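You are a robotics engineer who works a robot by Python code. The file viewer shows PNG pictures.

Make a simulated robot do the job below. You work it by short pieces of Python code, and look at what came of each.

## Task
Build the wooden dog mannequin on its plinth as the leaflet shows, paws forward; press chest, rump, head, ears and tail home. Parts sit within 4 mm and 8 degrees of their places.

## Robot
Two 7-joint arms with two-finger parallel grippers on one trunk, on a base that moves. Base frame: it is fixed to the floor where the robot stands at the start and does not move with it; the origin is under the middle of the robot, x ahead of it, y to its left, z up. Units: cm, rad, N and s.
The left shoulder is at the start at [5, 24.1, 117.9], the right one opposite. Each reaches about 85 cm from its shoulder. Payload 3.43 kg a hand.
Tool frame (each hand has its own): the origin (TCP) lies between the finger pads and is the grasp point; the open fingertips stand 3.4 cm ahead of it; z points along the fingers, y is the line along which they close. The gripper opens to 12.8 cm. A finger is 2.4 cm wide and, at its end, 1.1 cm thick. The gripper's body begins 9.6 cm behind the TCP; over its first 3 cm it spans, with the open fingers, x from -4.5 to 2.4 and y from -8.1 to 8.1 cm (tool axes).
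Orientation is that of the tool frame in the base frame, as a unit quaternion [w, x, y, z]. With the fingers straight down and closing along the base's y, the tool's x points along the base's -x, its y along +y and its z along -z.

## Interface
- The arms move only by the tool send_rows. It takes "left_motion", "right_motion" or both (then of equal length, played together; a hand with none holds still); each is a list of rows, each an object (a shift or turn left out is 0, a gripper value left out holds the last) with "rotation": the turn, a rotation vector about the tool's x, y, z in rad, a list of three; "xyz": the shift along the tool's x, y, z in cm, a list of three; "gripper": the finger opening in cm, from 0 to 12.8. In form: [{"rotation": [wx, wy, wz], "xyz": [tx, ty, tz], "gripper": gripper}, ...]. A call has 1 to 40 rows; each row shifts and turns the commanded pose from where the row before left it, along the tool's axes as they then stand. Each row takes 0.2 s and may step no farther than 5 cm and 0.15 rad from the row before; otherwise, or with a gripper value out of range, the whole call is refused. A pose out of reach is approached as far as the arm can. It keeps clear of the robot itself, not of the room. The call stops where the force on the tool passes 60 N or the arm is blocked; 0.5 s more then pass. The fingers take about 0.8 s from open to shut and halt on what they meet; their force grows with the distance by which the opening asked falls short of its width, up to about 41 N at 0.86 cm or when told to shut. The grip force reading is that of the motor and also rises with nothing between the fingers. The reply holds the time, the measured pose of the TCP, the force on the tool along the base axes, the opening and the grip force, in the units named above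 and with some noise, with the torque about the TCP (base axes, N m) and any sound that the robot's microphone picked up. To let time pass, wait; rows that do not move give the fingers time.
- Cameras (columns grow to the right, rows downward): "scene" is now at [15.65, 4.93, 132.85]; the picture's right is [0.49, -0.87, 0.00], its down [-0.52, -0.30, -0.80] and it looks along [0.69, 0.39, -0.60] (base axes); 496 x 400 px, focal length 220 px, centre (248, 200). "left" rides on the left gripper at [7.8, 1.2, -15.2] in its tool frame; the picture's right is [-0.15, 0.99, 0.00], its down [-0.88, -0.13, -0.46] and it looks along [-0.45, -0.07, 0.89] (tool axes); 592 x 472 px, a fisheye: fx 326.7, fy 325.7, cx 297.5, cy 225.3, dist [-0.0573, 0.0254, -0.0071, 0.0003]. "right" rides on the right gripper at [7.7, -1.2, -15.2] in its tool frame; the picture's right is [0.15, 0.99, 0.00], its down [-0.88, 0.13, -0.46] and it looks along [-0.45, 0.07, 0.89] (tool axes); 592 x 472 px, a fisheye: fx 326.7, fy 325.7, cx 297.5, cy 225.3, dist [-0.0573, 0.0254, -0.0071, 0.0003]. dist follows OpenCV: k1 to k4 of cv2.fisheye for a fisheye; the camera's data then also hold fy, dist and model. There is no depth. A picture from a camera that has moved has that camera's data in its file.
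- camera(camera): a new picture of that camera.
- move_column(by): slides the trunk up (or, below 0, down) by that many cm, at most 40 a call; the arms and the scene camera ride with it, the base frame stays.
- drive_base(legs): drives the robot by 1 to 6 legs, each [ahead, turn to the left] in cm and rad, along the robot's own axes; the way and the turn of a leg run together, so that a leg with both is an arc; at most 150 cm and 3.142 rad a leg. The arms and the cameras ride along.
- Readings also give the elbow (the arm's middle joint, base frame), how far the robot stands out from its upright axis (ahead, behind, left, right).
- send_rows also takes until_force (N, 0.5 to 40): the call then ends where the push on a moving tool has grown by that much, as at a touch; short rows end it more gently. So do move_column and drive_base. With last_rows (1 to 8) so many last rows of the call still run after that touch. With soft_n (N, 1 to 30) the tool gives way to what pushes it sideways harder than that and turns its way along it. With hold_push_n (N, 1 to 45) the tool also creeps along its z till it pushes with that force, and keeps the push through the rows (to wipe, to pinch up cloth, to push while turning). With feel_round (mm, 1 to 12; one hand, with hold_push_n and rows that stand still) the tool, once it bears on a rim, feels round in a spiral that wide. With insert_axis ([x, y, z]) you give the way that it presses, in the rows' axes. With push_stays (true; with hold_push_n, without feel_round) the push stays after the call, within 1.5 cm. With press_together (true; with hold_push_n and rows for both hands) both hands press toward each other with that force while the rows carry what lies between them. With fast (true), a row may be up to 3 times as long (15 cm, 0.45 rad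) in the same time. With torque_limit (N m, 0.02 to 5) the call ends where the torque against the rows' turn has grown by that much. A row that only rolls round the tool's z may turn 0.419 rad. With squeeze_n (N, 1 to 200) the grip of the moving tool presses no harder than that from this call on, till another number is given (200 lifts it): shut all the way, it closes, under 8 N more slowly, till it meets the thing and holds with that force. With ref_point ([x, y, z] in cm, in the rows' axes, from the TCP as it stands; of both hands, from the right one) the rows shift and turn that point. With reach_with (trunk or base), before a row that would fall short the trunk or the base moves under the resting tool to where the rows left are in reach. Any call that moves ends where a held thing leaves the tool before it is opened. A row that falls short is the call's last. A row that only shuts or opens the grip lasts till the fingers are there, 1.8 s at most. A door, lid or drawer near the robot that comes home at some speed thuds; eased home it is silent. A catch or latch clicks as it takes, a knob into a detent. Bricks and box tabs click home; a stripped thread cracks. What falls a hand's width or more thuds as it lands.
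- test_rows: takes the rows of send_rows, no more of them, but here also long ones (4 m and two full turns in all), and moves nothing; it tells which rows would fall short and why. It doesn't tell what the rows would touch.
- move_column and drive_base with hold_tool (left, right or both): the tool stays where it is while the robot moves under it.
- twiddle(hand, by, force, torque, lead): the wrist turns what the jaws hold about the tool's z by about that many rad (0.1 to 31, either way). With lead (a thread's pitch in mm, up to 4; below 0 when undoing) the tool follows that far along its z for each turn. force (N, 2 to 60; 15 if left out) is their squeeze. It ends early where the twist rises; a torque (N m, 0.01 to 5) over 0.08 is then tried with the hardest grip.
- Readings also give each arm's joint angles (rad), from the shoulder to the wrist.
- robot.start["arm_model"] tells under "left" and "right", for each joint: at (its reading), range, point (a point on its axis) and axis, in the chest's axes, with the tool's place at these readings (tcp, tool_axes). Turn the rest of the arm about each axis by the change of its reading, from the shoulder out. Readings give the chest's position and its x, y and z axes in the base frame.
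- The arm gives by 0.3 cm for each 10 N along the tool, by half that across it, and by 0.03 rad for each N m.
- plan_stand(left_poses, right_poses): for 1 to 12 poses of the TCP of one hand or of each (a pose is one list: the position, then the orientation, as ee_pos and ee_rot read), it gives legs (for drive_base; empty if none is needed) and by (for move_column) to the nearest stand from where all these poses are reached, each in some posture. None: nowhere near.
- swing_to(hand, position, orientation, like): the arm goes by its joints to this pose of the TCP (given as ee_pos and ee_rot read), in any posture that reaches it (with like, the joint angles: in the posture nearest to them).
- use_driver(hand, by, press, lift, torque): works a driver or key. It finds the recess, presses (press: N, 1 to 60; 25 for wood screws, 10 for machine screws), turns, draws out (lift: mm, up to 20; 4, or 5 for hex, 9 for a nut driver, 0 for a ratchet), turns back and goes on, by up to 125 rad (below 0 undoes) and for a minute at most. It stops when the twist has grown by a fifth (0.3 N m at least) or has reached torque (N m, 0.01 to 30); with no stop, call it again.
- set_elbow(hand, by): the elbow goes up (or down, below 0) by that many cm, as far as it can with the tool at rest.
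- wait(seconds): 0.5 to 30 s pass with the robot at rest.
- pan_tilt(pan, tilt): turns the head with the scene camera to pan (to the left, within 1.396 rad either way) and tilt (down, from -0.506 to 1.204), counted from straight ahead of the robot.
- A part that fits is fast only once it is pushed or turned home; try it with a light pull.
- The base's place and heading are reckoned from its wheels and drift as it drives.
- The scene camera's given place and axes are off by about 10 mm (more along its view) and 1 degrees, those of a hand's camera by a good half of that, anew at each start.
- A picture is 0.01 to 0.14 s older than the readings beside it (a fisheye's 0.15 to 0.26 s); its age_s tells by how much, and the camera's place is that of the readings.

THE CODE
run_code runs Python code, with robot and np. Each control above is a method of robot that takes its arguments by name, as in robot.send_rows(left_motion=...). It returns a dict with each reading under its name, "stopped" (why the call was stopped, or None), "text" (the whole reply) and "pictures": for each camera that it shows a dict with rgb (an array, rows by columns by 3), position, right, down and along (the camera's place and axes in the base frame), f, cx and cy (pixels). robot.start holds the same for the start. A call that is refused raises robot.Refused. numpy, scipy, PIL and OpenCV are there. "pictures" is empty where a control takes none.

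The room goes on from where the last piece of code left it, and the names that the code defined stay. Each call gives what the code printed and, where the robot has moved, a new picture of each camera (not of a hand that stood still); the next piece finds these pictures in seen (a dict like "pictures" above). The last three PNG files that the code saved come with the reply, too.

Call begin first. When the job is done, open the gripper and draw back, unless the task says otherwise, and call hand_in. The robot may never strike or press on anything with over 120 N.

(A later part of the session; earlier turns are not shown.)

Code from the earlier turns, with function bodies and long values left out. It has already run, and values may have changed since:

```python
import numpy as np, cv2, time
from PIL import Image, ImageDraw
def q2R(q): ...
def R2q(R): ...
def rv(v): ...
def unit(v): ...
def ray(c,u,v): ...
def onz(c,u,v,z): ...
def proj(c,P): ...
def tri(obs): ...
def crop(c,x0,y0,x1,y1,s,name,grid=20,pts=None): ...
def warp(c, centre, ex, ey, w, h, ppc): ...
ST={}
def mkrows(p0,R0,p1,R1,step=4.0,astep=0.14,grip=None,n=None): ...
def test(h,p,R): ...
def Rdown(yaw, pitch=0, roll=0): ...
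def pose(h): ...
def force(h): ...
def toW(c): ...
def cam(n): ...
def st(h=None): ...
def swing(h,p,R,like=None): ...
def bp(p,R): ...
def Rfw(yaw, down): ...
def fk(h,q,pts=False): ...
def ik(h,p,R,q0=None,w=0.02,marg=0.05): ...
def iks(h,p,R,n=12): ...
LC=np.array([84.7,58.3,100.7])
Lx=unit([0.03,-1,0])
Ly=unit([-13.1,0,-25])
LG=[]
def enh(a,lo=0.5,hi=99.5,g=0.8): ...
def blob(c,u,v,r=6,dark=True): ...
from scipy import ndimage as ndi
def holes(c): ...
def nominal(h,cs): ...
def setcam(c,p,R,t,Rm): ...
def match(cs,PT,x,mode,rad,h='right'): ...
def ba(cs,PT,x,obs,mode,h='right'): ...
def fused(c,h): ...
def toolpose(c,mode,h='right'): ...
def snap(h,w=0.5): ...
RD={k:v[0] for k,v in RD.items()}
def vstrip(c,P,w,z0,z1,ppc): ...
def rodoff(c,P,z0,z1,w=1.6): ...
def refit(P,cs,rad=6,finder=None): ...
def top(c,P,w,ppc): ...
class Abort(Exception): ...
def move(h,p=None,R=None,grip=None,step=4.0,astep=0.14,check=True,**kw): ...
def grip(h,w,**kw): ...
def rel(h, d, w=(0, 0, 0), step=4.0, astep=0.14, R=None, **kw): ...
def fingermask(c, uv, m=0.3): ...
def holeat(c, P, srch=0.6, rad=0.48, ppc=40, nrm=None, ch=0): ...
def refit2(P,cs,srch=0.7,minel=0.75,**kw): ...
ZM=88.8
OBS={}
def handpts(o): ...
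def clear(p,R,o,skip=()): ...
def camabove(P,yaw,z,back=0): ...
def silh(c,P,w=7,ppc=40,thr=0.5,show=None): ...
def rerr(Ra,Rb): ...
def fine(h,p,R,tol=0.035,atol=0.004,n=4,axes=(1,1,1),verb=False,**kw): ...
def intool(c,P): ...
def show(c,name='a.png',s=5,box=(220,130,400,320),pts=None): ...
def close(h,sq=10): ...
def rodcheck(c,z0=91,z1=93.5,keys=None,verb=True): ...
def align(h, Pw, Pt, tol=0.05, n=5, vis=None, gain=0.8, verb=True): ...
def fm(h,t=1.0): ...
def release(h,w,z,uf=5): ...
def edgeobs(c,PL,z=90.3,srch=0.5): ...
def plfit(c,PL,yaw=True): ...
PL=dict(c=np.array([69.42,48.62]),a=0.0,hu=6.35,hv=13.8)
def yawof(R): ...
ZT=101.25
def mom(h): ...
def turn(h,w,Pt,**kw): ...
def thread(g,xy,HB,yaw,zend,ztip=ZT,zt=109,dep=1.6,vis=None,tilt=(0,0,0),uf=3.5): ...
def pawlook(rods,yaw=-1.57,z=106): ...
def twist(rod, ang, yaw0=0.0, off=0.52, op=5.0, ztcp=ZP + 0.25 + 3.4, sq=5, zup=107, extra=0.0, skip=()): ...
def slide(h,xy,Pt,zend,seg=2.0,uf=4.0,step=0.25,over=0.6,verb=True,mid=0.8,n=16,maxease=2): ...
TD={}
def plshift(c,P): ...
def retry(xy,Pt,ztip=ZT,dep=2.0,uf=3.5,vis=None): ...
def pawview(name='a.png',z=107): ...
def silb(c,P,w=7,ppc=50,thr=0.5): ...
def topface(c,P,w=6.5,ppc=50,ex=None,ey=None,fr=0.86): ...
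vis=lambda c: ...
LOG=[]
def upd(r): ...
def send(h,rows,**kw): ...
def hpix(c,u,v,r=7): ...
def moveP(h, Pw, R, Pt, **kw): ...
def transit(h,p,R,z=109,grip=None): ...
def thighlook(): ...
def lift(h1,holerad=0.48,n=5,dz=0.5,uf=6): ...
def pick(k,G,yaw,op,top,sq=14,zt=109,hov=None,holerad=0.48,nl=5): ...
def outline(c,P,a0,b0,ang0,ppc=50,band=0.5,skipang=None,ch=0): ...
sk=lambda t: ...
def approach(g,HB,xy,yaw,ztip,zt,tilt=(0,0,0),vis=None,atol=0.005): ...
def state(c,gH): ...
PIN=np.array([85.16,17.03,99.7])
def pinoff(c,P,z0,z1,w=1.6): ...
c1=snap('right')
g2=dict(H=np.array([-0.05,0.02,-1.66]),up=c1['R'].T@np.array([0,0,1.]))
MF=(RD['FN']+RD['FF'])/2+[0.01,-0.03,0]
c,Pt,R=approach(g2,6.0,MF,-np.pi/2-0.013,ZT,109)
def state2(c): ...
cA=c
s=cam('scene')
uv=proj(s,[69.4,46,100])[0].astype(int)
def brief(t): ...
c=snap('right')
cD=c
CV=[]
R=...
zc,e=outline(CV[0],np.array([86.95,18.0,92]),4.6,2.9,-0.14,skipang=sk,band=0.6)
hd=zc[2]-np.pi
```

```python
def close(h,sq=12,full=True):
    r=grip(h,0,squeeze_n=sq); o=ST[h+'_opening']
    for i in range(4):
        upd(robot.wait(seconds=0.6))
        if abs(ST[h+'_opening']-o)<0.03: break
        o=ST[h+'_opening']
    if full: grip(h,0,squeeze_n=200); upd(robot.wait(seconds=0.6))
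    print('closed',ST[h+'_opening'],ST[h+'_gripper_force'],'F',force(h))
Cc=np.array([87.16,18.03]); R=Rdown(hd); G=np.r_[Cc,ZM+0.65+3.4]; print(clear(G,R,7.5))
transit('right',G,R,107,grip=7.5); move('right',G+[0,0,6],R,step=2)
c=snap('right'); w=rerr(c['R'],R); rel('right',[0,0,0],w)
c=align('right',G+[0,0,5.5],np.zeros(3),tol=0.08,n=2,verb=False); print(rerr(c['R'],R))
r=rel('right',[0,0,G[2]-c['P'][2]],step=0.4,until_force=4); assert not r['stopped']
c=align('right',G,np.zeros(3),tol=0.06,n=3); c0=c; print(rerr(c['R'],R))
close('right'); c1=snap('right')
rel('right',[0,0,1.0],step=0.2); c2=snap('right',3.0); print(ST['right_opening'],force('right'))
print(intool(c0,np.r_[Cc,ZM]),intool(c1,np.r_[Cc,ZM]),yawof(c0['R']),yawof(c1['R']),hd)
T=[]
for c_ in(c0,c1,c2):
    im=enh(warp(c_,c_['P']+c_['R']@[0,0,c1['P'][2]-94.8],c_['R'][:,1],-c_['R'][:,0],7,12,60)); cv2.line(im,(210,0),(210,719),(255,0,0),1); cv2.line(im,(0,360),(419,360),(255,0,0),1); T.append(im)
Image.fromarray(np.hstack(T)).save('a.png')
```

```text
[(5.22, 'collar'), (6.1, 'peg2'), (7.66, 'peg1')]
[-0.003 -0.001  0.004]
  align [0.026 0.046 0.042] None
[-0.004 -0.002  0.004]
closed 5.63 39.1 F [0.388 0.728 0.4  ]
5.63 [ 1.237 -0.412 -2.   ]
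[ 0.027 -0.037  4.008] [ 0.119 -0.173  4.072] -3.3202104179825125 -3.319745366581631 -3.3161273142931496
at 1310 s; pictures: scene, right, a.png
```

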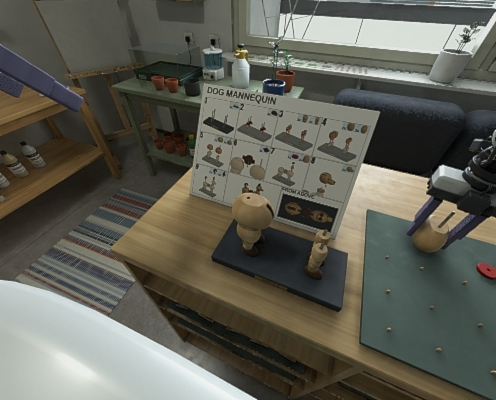

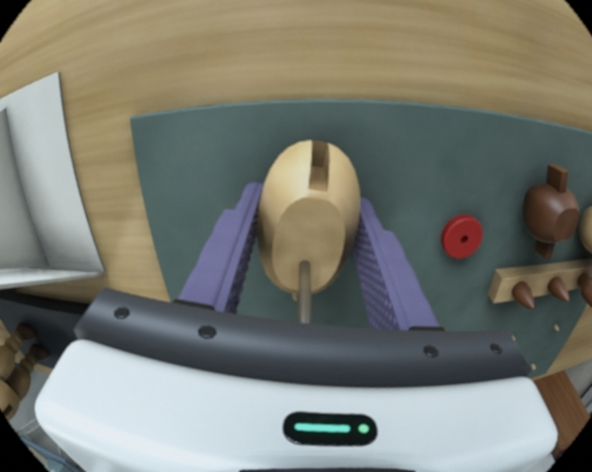

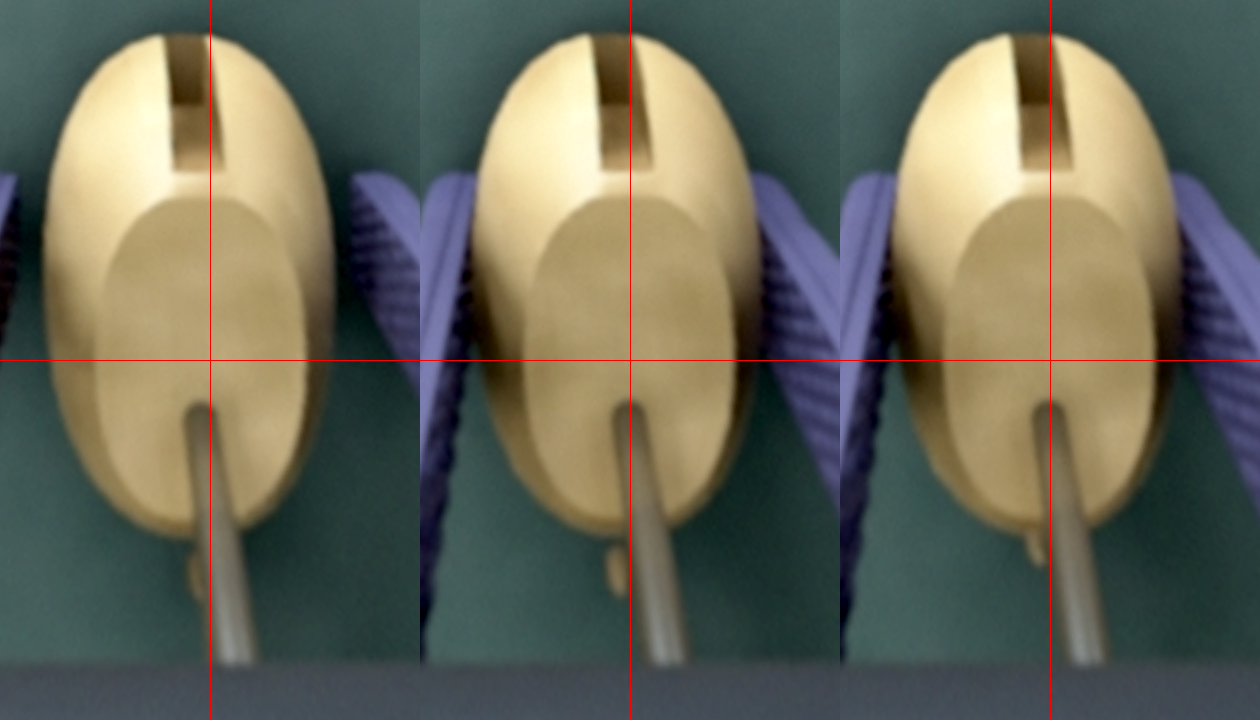

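```python
g2=dict(H=np.array([0.03,0.0,-1.95]),up=c1['R'].T@np.array([0,0,1.]))
move('right',[84,20,95.6],Rdown(hd),step=1.0)
move('right',[70,27,95.6],Rdown(-np.pi/2),step=1.5,astep=0.1)
c=snap('right'); print(ST['right_opening'])
c,Pt,R=approach(g2,6.0,MF,-np.pi/2-0.005,ZT,107)
def state2(c): print(c['P']+c['R']@Pt,'F',force('right'),'M',mom('right'),'rot',rerr(c['R'],R),ST['right_opening'])
cA=c
r=rel('right',[0,0,99.6-(c['P']+c['R']@Pt)[2]],step=0.1,until_force=4); c=snap('right',1.0); state2(c)
Image.fromarray(np.hstack([np.array(crop(a,220,90,400,330,3.3,None)) for a in(cA,c)])).save('b.png')
upd(robot.pan_tilt(pan=0.2,tilt=0.8)); s=cam('scene'); uv=proj(s,[69.4,46,100])[0].astype(int); crop(s,uv[0]-70,uv[1]-50,uv[0]+70,uv[1]+60,7,'a.png')
```

```text
5.63
  align [-0.131  0.001 -0.67 ] None
  align [ 0.012  0.069 -0.212] None
  align [-0.028  0.01  -0.086] None
rot [0.005 0.001 0.001]
   STOP stopped in row 10 (right hand): the force on the tool changed by as much as
[ 69.421  41.6   100.995] F [-0.873  0.218 -0.2  ] M [-0.024  0.068 -0.02 ] rot [0.005 0.001 0.002] 5.63
at 1328 s; pictures: scene, right, b.png, a.png
```

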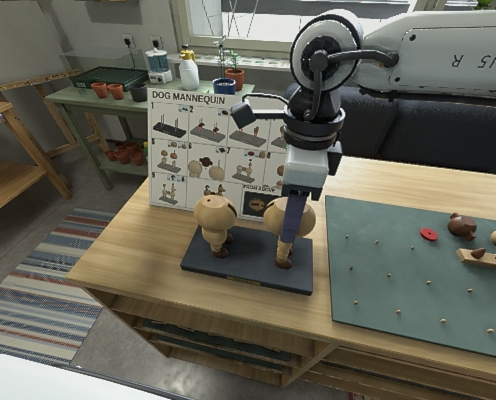

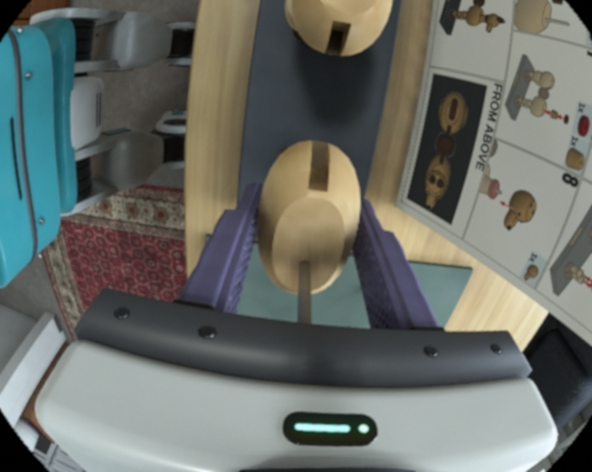

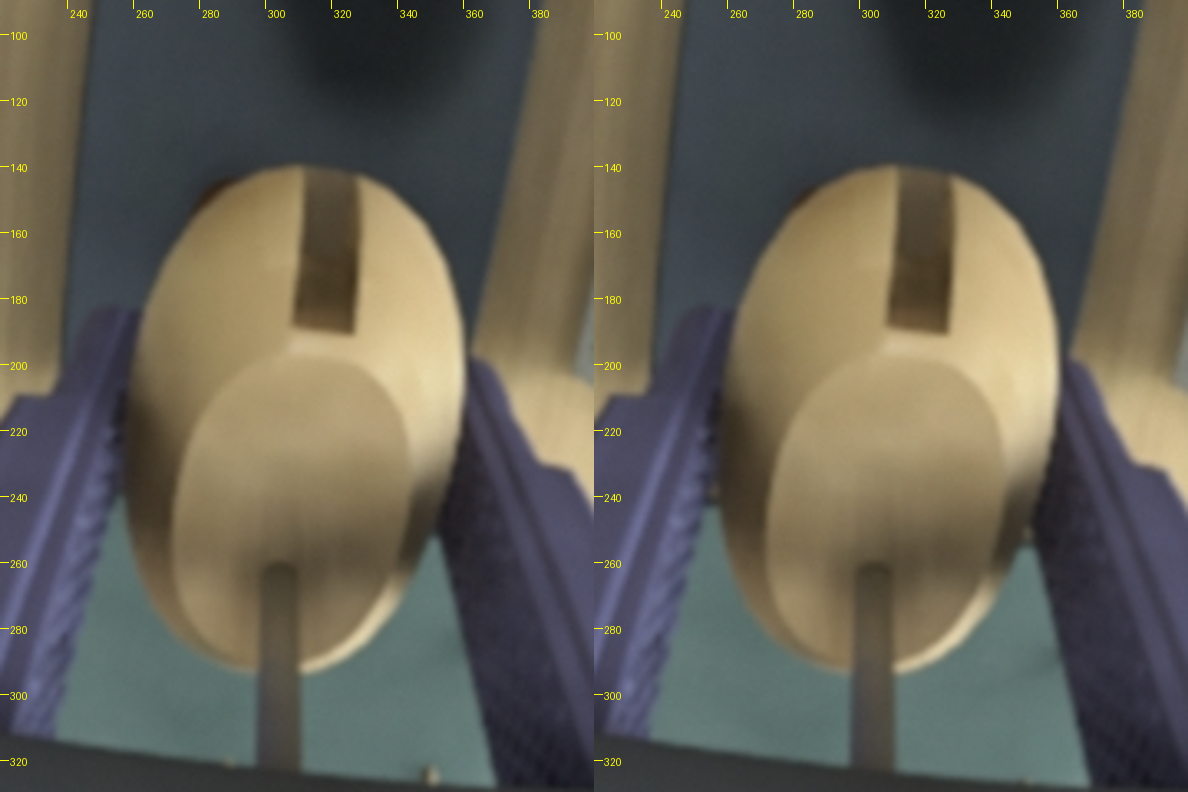

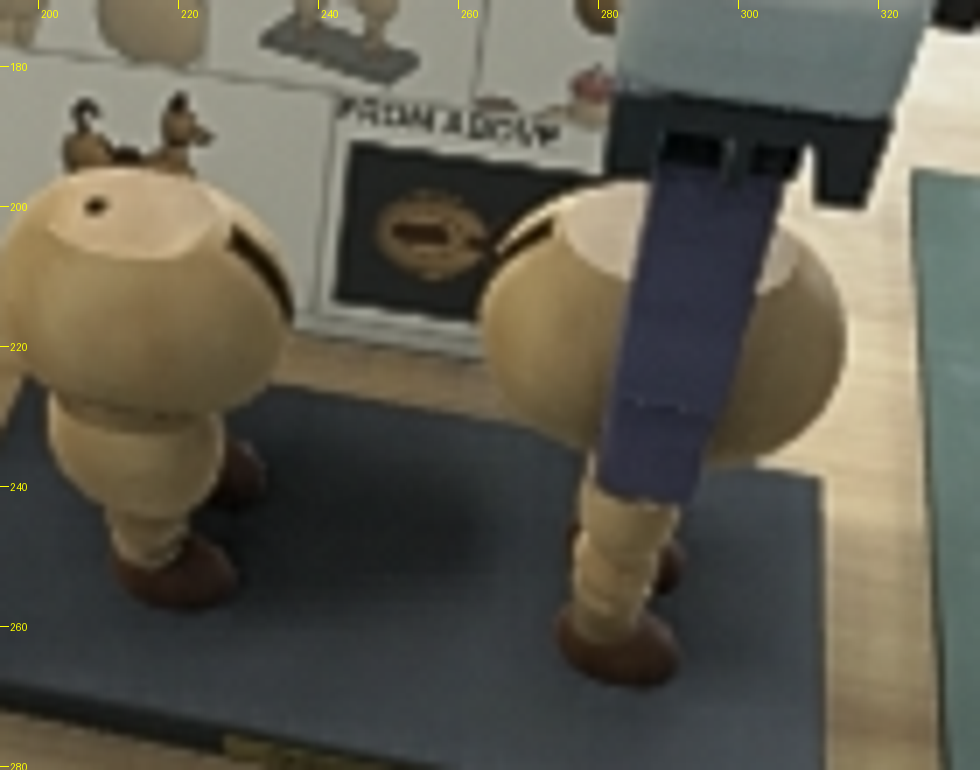

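```python
for i in range(3):
    rel('right',[0,0,-0.1],step=0.05); c=snap('right',2.0); state2(c)
    if force('right')[2]>6: break
```

```text
[ 69.425  41.601 100.983] F [0.243 0.146 3.6  ] M [0.027 0.065 0.01 ] rot [0.005 0.    0.002] 5.63
[ 69.425  41.601 100.983] F [ 0.655 -1.091  3.   ] M [-0.01   0.044 -0.01 ] rot [0.005 0.    0.002] 5.63
[ 69.423  41.595 100.984] F [ 0.267 -0.582  4.9  ] M [-0.022  0.078 -0.02 ] rot [0.004 0.    0.002] 5.63
at 1336 s; pictures: scene
```

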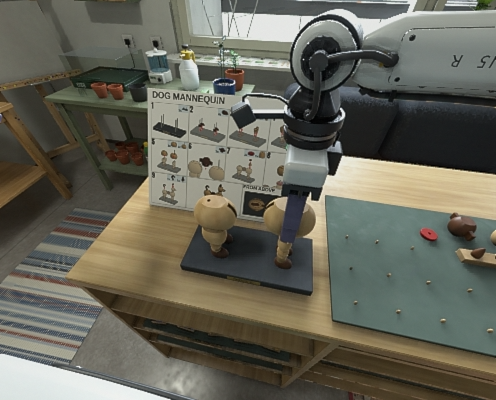

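```python
rel('right',[0,0,0.6],step=0.15); c=snap('right'); state2(c)
a=warp(LG[0],LC+Lx*11+Ly*5,Lx,Ly,20,18,55)
src=np.float32([[235,483],[981,496],[988,857],[233,838]]); s_=40
dst=np.float32([[0,0],[27.84,0],[27.84,12.9],[0,12.9]])*s_+40
Hm=cv2.getPerspectiveTransform(src,dst); b=enh(cv2.warpPerspective(a,Hm,(int(27.84*s_+80),int(12.9*s_+80)),flags=cv2.INTER_CUBIC),0.5,85,0.7)
for x_ in np.arange(-13,14): 
    X=int(40+(13.92+x_)*s_); cv2.line(b,(X,40),(X,55 if x_%5 else 75),(255,255,0),1)
for x_ in(-6.985,6.985):
    X=int(40+(13.92+x_)*s_); cv2.line(b,(X,40),(X,550),(0,255,0),1)
Image.fromarray(b).save('a.png')
```

```text
[ 69.338  41.647 101.464] F [-0.461 -0.194 -0.9  ] M [-0.015  0.024  0.   ] rot [0.005 0.001 0.002] 5.63
at 1338 s; pictures: scene, right, a.png
```

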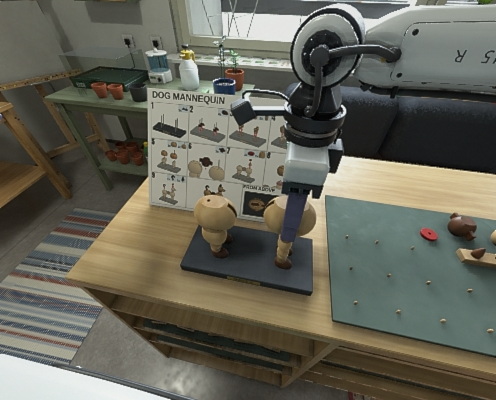

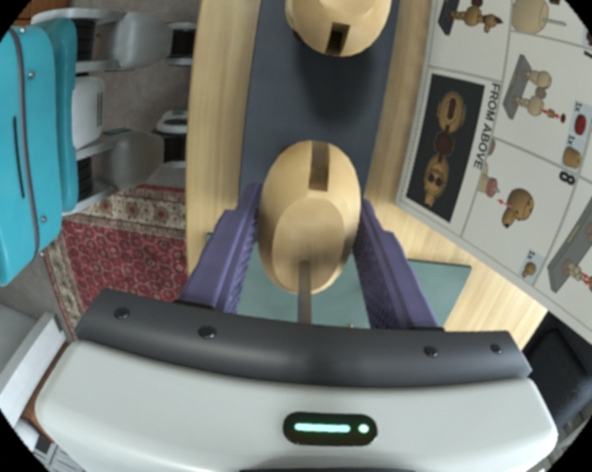

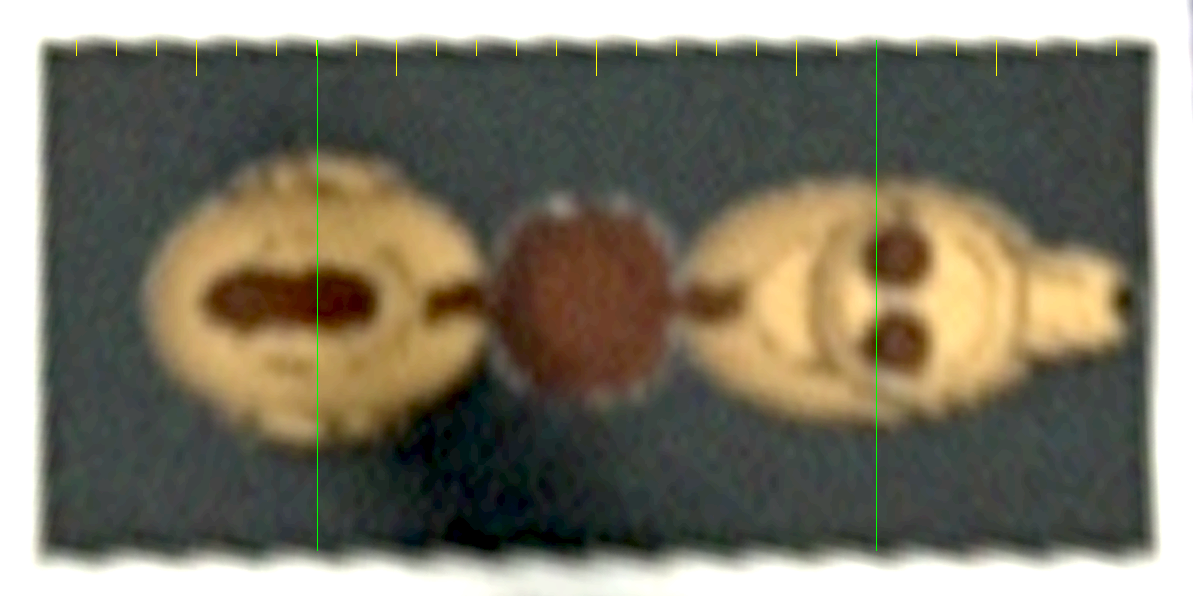

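```python
print(plfit(c,PL),plfit(cA,PL))
c=align('right',np.r_[MF[0],MF[1]+0.08,101.25],Pt,tol=0.05,n=3,gain=0.7)
r=send('right',[{}]*5,hold_push_n=12,feel_round=3); print(brief(r['text'])); print(r['text'][-400:])
c=snap('right',1.0); state2(c)
```

```text
(array([-0.002,  0.   , -0.002]), array([17, 17,  0,  0]), np.float64(0.01296968859737736)) (array([ 0.055, -0.   , -0.001]), array([17, 17,  0,  0]), np.float64(0.007378219864430963))
  align [ 0.077  0.04  -0.198] None
  align [0.028 0.098 0.054] None
  align [ 0.025 -0.038  0.067] None
   SOUND heard: snap
   STOP stopped in row 5 (right hand): it sank and bears again, or is held from two
time_s: 1343.8 | right_ee_pos: [57.13, 57.45, 103.71] | right_force: [-3.5, 0.4, 1.9] | right_opening: 5.63 | right_gripper_force: 39.7 | trunk travel left (down, up): [-35.1, 5.1] | heard: snap | stopped in row 5 (right hand): it sank and bears again, or is held from two sides; the commanded pose is now the measured one
 (down, up): [-35.1, 5.1]
robot x, y, heading: [17.08, 48.36, 0.235]
stands out: [47.8, 28.0, 60.9, 34.9]
chest position: [16.9, 48.24, 117.87]
chest axes: [[0.9732, 0.2298, 0.0005], [-0.2298, 0.9732, 0.0], [-0.0005, -0.0001, 1.0]]
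head pan, tilt: [0.201, 0.798]
heard: snap
stopped in row 5 (right hand): it sank and bears again, or is held from two sides; the commanded pose is now the measured one
[69.411 41.824 99.543] F [-2.716  1.504  1.6  ] M [ 0.002 -0.032  0.   ] rot [-0.001 -0.     0.   ] 5.63
at 1345 s; pictures: scene, right
```

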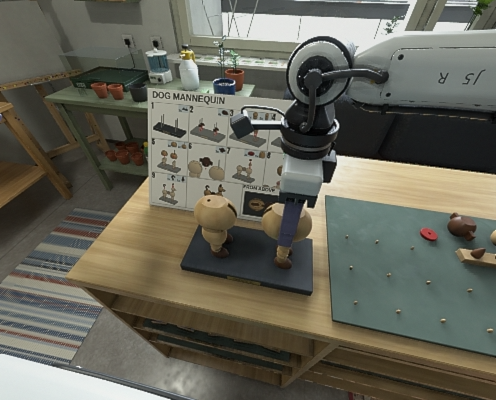

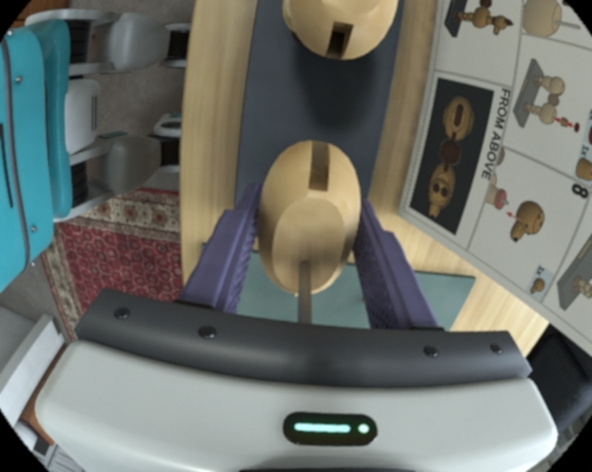

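```python
def pulltest(zmax,F=-4.0,n=7):
    for i in range(n):
        f=force('right'); e=np.where(np.abs(f[:2])>1.2,np.clip(0.015*f[:2],-0.05,0.05),0)
        rel('right',[e[0],e[1],0.06],step=0.04); c=snap('right',0.8); state2(c)
        if force('right')[2]<F or (c['P']+c['R']@Pt)[2]>zmax: break
    rel('right',[0,0,np.clip(0.03*force('right')[2],-0.2,0)],step=0.05); c=snap('right',0.8); state2(c); return c
c=pulltest(99.75)
release('right',7.4,116)
OBS['cheston']=[(69.42,41.82+d,2.9,105.55) for d in(-1.7,0,1.7)]+[(69.42,40.87,0.3,110.4)]
for kk in RD: OBS['rod'+kk]=[(RD[kk][0],RD[kk][1],1.5,99.5)]
DV=[]
for P,yaw,z in[([69.42,48.8],-1.57,115),([69.42,48.8],0,112),([69.42,55],-1.57,112),([69.42,41.5],-3.14,116)]:
    p,R_=camabove(P,yaw,z); print(clear(p,R_,7.4)); transit('right',p,R_,116); move('right',p,R_); DV.append(snap('right'))
Image.fromarray(np.vstack([enh(warp(c_,[69.42,48.8,104.5],[0,-1,0],[-1,0,0],24,8,50)) for c_ in DV[:3]])).save('a.png')
```

```text
[69.422 41.806 99.538] F [ 0.243 -0.679  0.1  ] M [0.044 0.01  0.   ] rot [-0.  0.  0.] 5.63
[69.422 41.806 99.538] F [0.121 0.073 0.4  ] M [ 0.01  -0.044 -0.02 ] rot [-0. -0.  0.] 5.63
[69.416 41.821 99.564] F [-0.485  0.121 -3.   ] M [ 0.022  0.005 -0.02 ] rot [-0.001  0.001  0.   ] 5.63
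[69.415 41.821 99.564] F [-0.218  1.188 -2.7  ] M [-0.007  0.012 -0.01 ] rot [-0.001  0.     0.   ] 5.63
[69.425 41.818 99.561] F [-1.819  0.146 -9.1  ] M [ 0.    0.   -0.02] rot [-0.001  0.    -0.   ] 5.63
[69.425 41.821 99.552] F [-1.649  0.    -3.6  ] M [ 0.041 -0.     0.02 ] rot [-0.001 -0.     0.   ] 5.63
opened 7.44 [ 0.218  0.873 -0.8  ]
[(1.95, 'cheston'), (9.8, 'rumpon'), (12.1, 'rodFF')]
[(4.1, 'rumpon'), (4.31, 'cheston'), (9.1, 'rodFF')]
[(3.05, 'cheston'), (3.85, 'rumpon'), (9.1, 'rodFF')]
[(7.05, 'cheston'), (8.89, 'rumpon'), (13.1, 'rodFF')]
at 1374 s; pictures: scene, right, a.png
```

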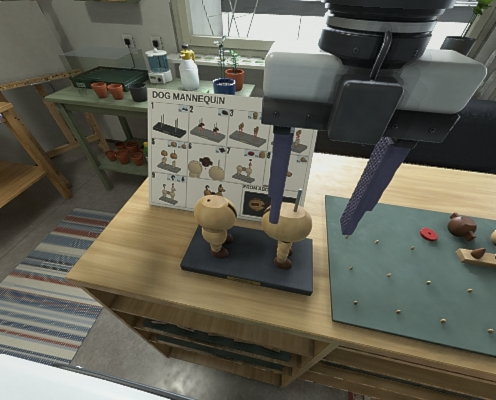

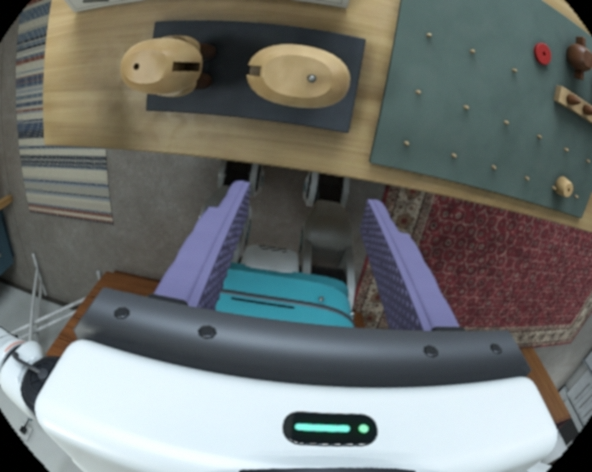

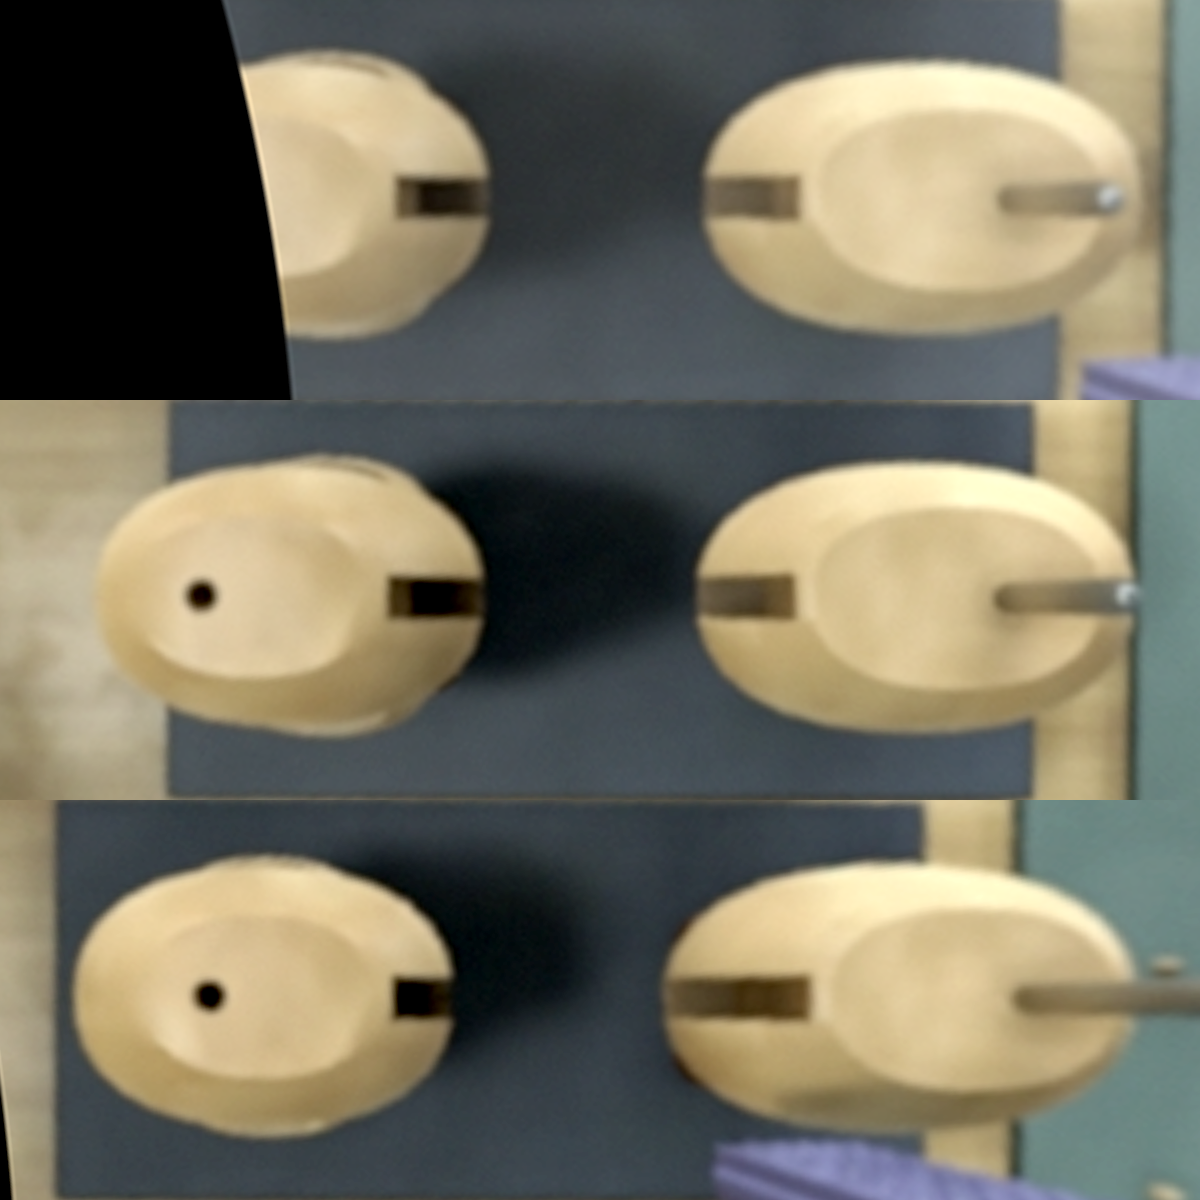

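```python
WV=[]
for p,R_ in[([80,9,101],Rdown(-1.57,0.55)),([76,-1,103],Rdown(-0.3,0.5))]:
    print(clear(p,R_,7.4)); transit('right',p,Rdown(yawof(R_)),116 if not WV else 106); move('right',np.r_[p[:2],106],R_); move('right',p,R_); WV.append(snap('right'))
Wc=np.array([86.25,-1.85,91])
T=[]
for c_ in WV+[cD,CV[2]]:
    a,ex=vstrip(c_,Wc,10,87.5,95.5,55); a=enh(a,0.5,97,0.6)
    for z in range(88,96): a[int((95.5-z)*55),:12 if z%5 else 30]=(255,255,0)
    T.append(a); print(unit(c_['position']-Wc))
Image.fromarray(np.vstack([np.hstack(T[:2]),np.hstack(T[2:])])).save('a.png')
```

```text
[(6.19, 'waist'), (7.06, 'ear1'), (7.27, 'rack')]
[(4.35, 'tail'), (5.44, 'ear1'), (5.44, 'ear2')]
[-0.237  0.783  0.575]
[-0.744  0.115  0.658]
[0.207 0.55  0.809]
[-0.11   0.563  0.819]
at 1385 s; pictures: scene, right, a.png
```

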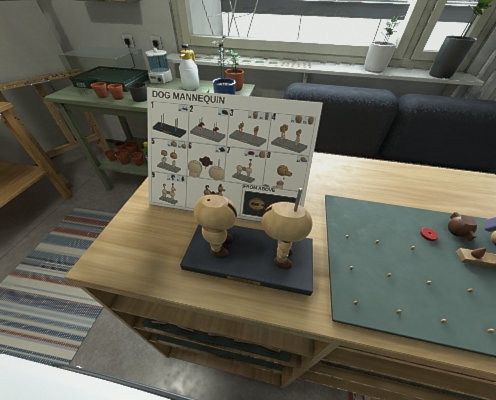

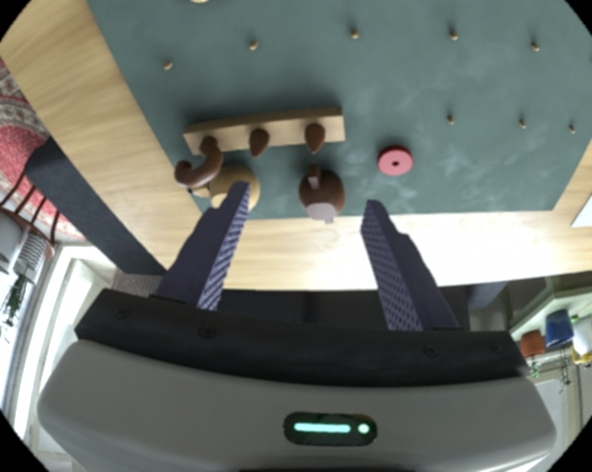

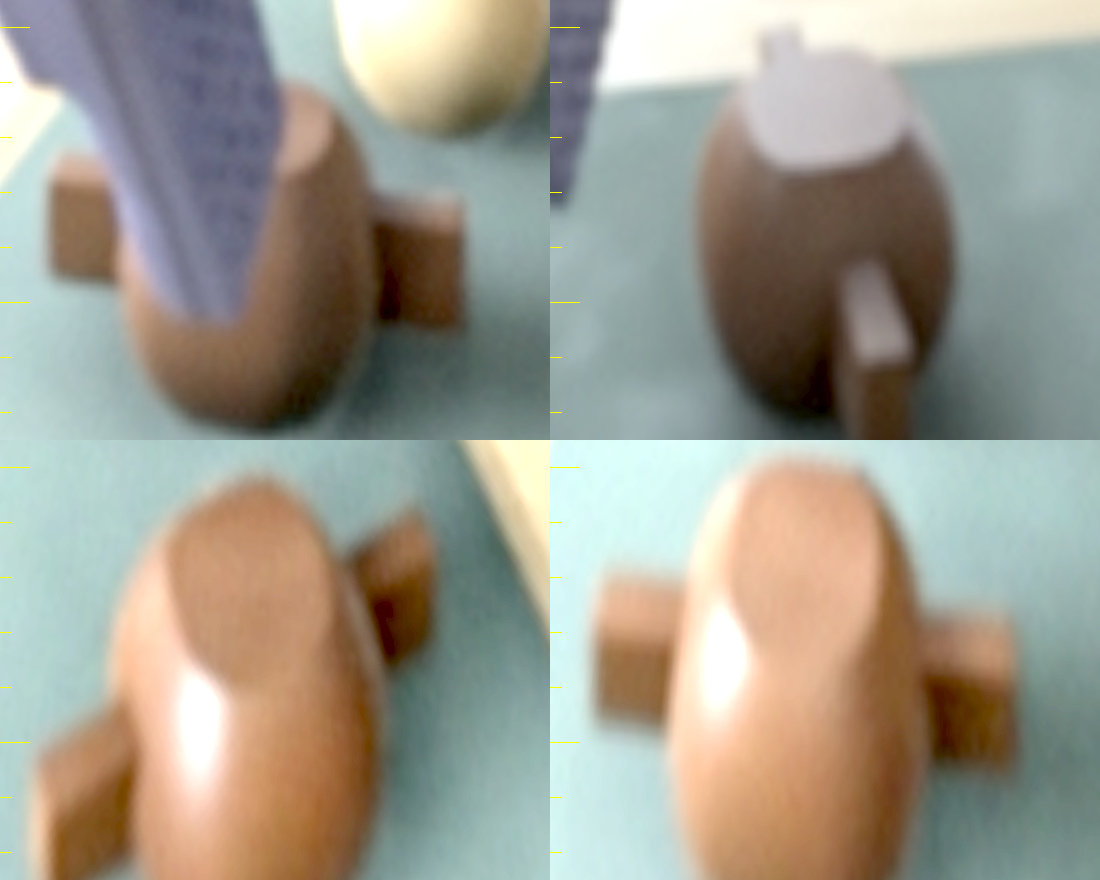

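```python
def band(c,P,ex,ey,w,l,kind,ppc=60):
    # centre and width of a band that runs along ey through P
    a=warp(c,P,ex,ey,w,l,ppc).astype(float).mean(0); xs=(np.arange(len(a))+.5)/ppc-w/2
    f={'red':(a[:,0]-a[:,1])/(a.sum(1)/3+15),'lum':a[:,0],'green':a[:,1]}[kind]; gd=np.gradient(ndi.gaussian_filter1d(f,1.5))
    sg=1 if kind=='red' else -1; gd=gd*sg; out=[]
    for s_ in(1,-1):
        m=(xs*s_<-0.08)&(np.abs(xs)<w/2-0.1); d=np.where(m,gd*s_,0); i=d.argmax(); wt=np.clip(d-0.4*d[i],0,None)*(np.abs(xs-xs[i])<0.2); out.append((wt*xs).sum()/wt.sum())
    return (out[0]+out[1])/2,out[1]-out[0]
Wc=np.array([86.74,-1.86,92.0]); hw=0.103
for it in range(2):
    ax=np.array([np.cos(hw),np.sin(hw),0]); ex=np.array([-np.sin(hw),np.cos(hw),0])
    o=[band(TD['waist'],Wc+sg*3.15*ax,ex,ax,1.8,0.9,'green') for sg in(1,-1)]; print(o)
    hw+=(o[0][0]-o[1][0])/6.3; Wc=Wc+ex*(o[0][0]+o[1][0])/2
o=band(TD['waist'],Wc,ax,ex,9.0,0.4,'red'); print(o)
print(Wc,hw)
# slots on the dog
for c_ in DV[:3]:
    print('rump slot',band(c_,[69.45,52.4,103.6],[1,0,0],[0,1,0],1.8,0.7,'lum'),'chest slot',band(c_,[69.45,45.5,104.6],[1,0,0],[0,1,0],1.8,0.7,'lum'),c_['position'])
k='waist'; R=Rdown(hw-np.pi); G=np.r_[Wc[:2],ZM+1.2+3.4]; print(clear(G,R,6.2,[k]))
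move('right',[76,-1,107],Rdown(-0.6)); transit('right',G,R,105,grip=6.2); move('right',G+[0,0,4],R,step=2)
c=snap('right'); w=rerr(c['R'],R); rel('right',[0,0,0],w)
c=align('right',G+[0,0,4],np.zeros(3),tol=0.08,n=2,verb=False); print(rerr(c['R'],R))
r=rel('right',[0,0,G[2]-c['P'][2]],step=0.4,until_force=4); assert not r['stopped']
c=align('right',G,np.zeros(3),tol=0.06,n=3); c0=c; print(rerr(c['R'],R))
close('right'); c1=snap('right')
rel('right',[0,0,1.0],step=0.2); c2=snap('right',1.0); print(ST['right_opening'],force('right'))
print(intool(c0,Wc),intool(c1,Wc),yawof(c0['R']),yawof(c1['R']),hw-np.pi)
T=[]
for c_ in(c0,c1,c2):
    im=enh(warp(c_,c_['P']+c_['R']@[0,0,c1['P'][2]-92.0],c_['R'][:,1],-c_['R'][:,0],7,12,60),0.5,95,0.7); cv2.line(im,(210,0),(210,719),(255,0,0),1); cv2.line(im,(0,360),(419,360),(255,0,0),1); T.append(im)
Image.fromarray(np.hstack(T)).save('a.png')
```

```text
[(np.float64(0.022662410923964454), np.float64(0.8248978381501095)), (np.float64(-0.06571589448014359), np.float64(1.3596671576654678))]
[(np.float64(0.0007065658739256742), np.float64(0.8266189956541841)), (np.float64(-0.03516214746110485), np.float64(1.3492155068114995))]
(np.float64(-0.031759191000924725), np.float64(7.71193610943163))
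[86.744 -1.899 92.   ] 0.12272174900621247
rump slot (np.float64(0.024353734278068473), np.float64(0.8261627956595683)) chest slot (np.float64(0.013061514998520818), np.float64(0.8614020273347183)) [ 69.462  48.743 130.835]
rump slot (np.float64(0.012439018518957123), np.float64(0.8321240159406712)) chest slot (np.float64(0.029249995229979286), np.float64(0.880881684672666)) [ 69.466  48.985 127.834]
rump slot (np.float64(0.010911512672617946), np.float64(0.829931227755188)) chest slot (np.float64(0.005998350653031087), np.float64(0.8567937372950629)) [ 69.336  54.899 128.083]
[(1.56, 'head'), (2.11, 'collar'), (5.01, 'rack')]
[-0.004 -0.002  0.006]
  align [-0.037 -0.047 -0.018] None
  align [-0.04  -0.042 -0.024] None
[-0.003 -0.001  0.005]
closed 4.59 38.2 F [-0.582  0.558 -1.2  ]
4.59 [-0.243 -0.146 -1.3  ]
[-0.043  0.041  1.424] [ 0.051 -0.061  1.476] -3.023917934767882 -3.024462057260669 -3.0188709045835806
at 1406 s; pictures: scene, right, a.png
```

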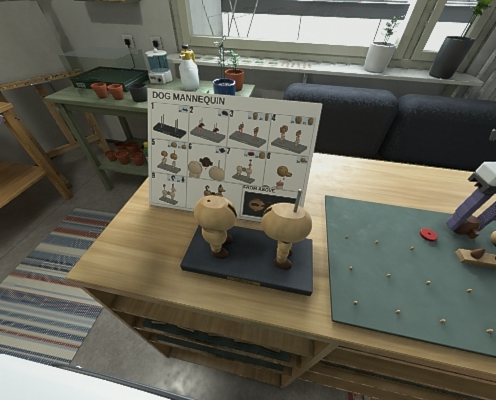

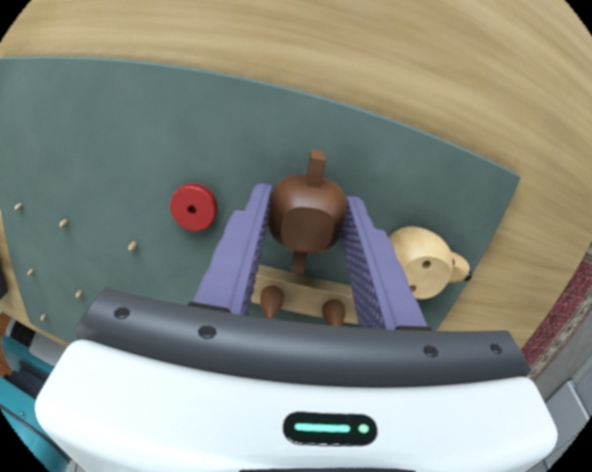

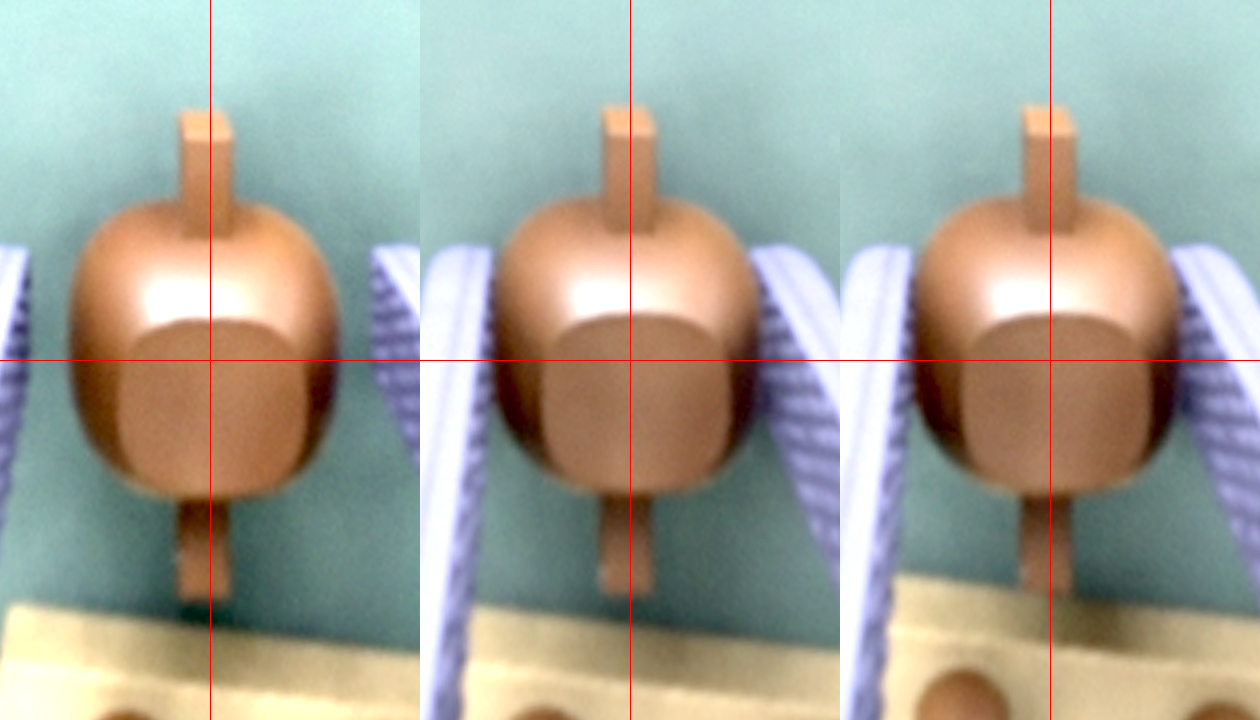

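```python
TH,n,e=refit2([69.47,56.6,104.72],DV[1:],0.4); print(TH,n,e)
TH=np.r_[TH[:2],104.73]
for c_ in DV[1:3]: print(holeat(c_,TH)[0])
TH=np.mean([holeat(c_,TH)[0] for c_ in DV[1:3]],0)
OBS.pop('waist',None)
g2=dict(H=np.array([-0.09,-0.012,1.476]),up=c1['R'].T@np.array([0,0,1.]))
rel('right',[0,0,3],step=0.8)
move('right',[80,12,98],Rdown(-2.3),step=1.5,astep=0.1); move('right',[70,27,98],Rdown(-np.pi/2),step=1.5,astep=0.1)
def visT(c):
    P,s_=holeat(c,TH,0.4); return (P-TH)[:2]/0.7*0.9
SW=np.array([69.466,48.94])
c,Pt,R=approach(g2,1.75,SW,-np.pi/2+0.009,105.4,117,vis=visT,atol=0.004)
def slotview(c,name='a.png'):
    T=[]
    for z in(104.2,(c['P']+c['R']@Pt)[2],(c['P']+c['R']@Pt)[2]+1.75):
        im=enh(warp(c,[SW[0],50.5,z],[1,0,0],[0,-1,0],6,15,60),0.5,97,0.7); cv2.line(im,(180,0),(180,899),(255,0,0),1); T.append(im)
    Image.fromarray(np.hstack(T)).save(name)
slotview(c)
```

```text
[ 69.468  56.608 104.801] 3 0.1732050807568877
[ 69.508  56.691 104.73 ]
[ 69.494  56.589 104.73 ]
  align [ 0.067 -0.118 -0.339] [-0.113  0.025]
  align [ 0.038 -0.004 -0.018] [-0.081  0.003]
rot [-0.005  0.003  0.005]
at 1425 s; pictures: scene, right, a.png
```

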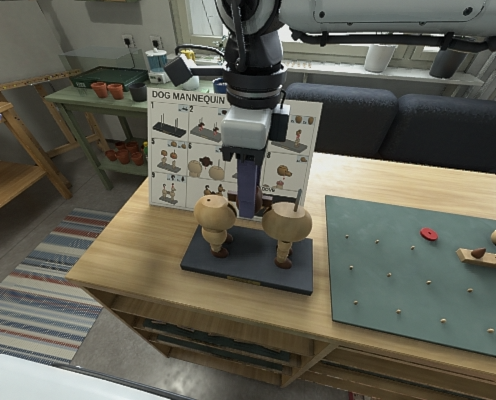

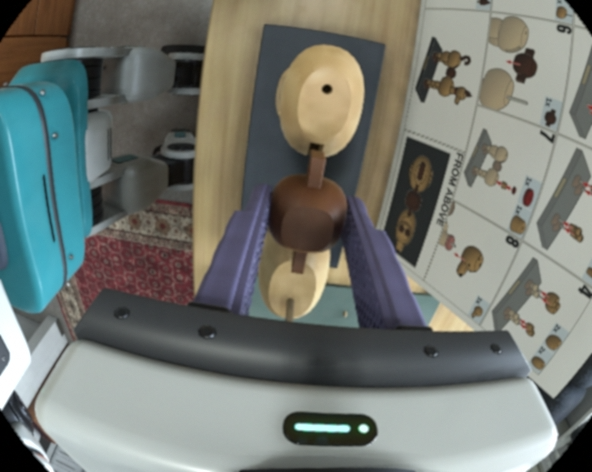

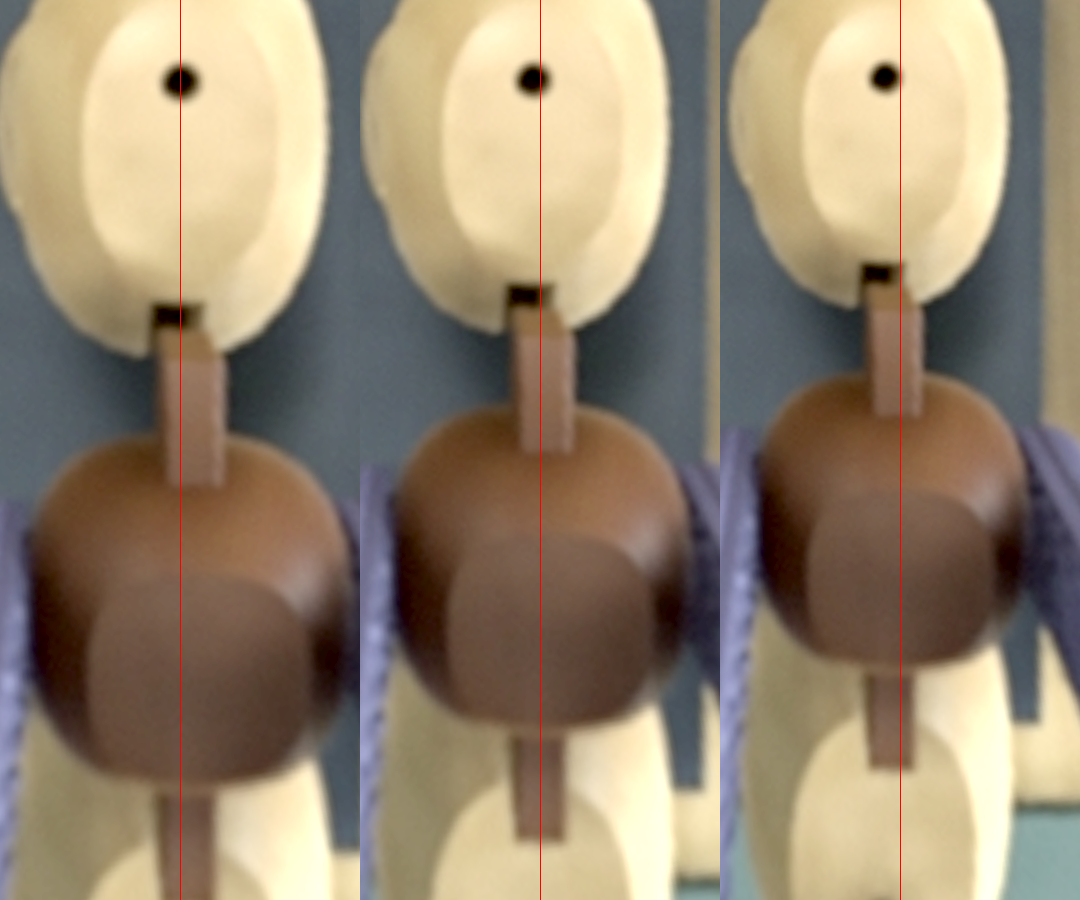

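```python
def prof(c,P,w=1.8,l=0.3,ch=0):
    a=warp(c,P,[1,0,0],[0,1,0],w,l,60).astype(float).mean(0); return a
def wmeas(c):
    zb=(c['P']+c['R']@Pt)[2]; vc=(c['P']+c['R']@Pt)[1]; u0=SW[0]
    ft=band(c,[u0,vc-3.5,zb+1.75],[1,0,0],[0,1,0],1.6,0.4,'lum')
    hole=holeat(c,TH,0.4)[0]
    pin=band(c,[u0,40.87,105.9],[1,0,0],[0,0,1],1.3,0.4,'lum')
    rt=intool(c,[0,0,0]); rear=c['P']+c['R']@np.array([3.3,0.017,1.476]); front=c['P']+c['R']@np.array([-3.5,-0.042,1.476])
    print('front tab(img)',np.round(ft,3),'tabs(model) rear',round(rear[0]-u0,3),'front',round(front[0]-u0,3),'| hole',round(hole[0]-u0,3),round(hole[1]-TH[1],3),'pin',np.round(pin,3),'v',round(vc,3),'z',round(zb,2))
    return rear[0]-u0,front[0]-u0,hole[0]-u0,pin[0],vc-(hole[1]-TH[1])
for c_ in DV[:3]: print('ref pin',band(c_,[SW[0],40.87,105.9],[1,0,0],[0,0,1],1.3,0.4,'lum'),'hole',holeat(c_,TH,0.4)[0][0]-SW[0])
m=wmeas(c); print(band(c,[SW[0],52.8,104.1],[1,0,0],[0,1,0],1.8,0.15,'lum'))
```

```text
code29:20: RuntimeWarning: divide by zero encountered in divide
  b=a/(co[0]+co[1]*X+co[2]*Y); lo=b[m].min()
code29:20: RuntimeWarning: invalid value encountered in divide
  b=a/(co[0]+co[1]*X+co[2]*Y); lo=b[m].min()
Traceback (most recent call last):
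  File "code107", line 12, in <module>
    for c_ in DV[:3]: print('ref pin',band(c_,[SW[0],40.87,105.9],[1,0,0],[0,0,1],1.3,0.4,'lum'),'hole',holeat(c_,TH,0.4)[0][0]-SW[0])
                                                                                                        ~~~~~~^^^^^^^^^^^
  File "code29", line 20, in holeat
    b=a/(co[0]+co[1]*X+co[2]*Y); lo=b[m].min()
                                    ~~~~~~~~^^
ValueError: zero-size array to reduction operation minimum which has no identity
at 1425 s; pictures: none, as the robot has not moved
```

```python
for c_ in DV[1:3]: print('ref pin',band(c_,[SW[0],40.87,106.2],[1,0,0],[0,0,1],1.3,0.4,'lum'),'hole',holeat(c_,TH,0.4)[0][0]-SW[0])
m=wmeas(c); print(band(c,[SW[0],52.8,104.1],[1,0,0],[0,1,0],1.8,0.15,'lum'))
```

```text
ref pin (np.float64(-0.012557463115941137), np.float64(0.6057559238880508)) hole 0.041870564437786584
ref pin (np.float64(-0.04648487334864926), np.float64(0.5721740860632489)) hole 0.028242903620366633
front tab(img) [-0.15  0.79] tabs(model) rear -0.085 front -0.118 | hole -0.028 0.003 pin [-0.095  0.569] v 48.946 z 105.82
(np.float64(-0.029376704634046347), np.float64(0.8726918124915596))
at 1425 s; pictures: none, as the robot has not moved
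```

```python
turn('right',[0,0,0.006],Pt+[3.3,0,0]); c=snap('right'); m=wmeas(c)
r=rel('right',[0,0,-2.2],step=0.08,until_force=2.5); c=snap('right',1.0); state2(c); m=wmeas(c); slotview(c)
```

```text
front tab(img) [-0.147  0.792] tabs(model) rear -0.156 front -0.116 | hole -0.056 -0.018 pin [-0.097  0.557] v 49.042 z 105.84
[ 69.476  48.966 103.609] F [-0.17   1.795 -1.   ] M [0.024 0.015 0.02 ] rot [-0.005  0.003 -0.005] 4.59
front tab(img) [-0.046  0.91 ] tabs(model) rear -0.015 front 0.019 | hole 0.031 -0.082 pin [-0.217  0.618] v 48.966 z 103.61
at 1433 s; pictures: scene, right, a.png
```

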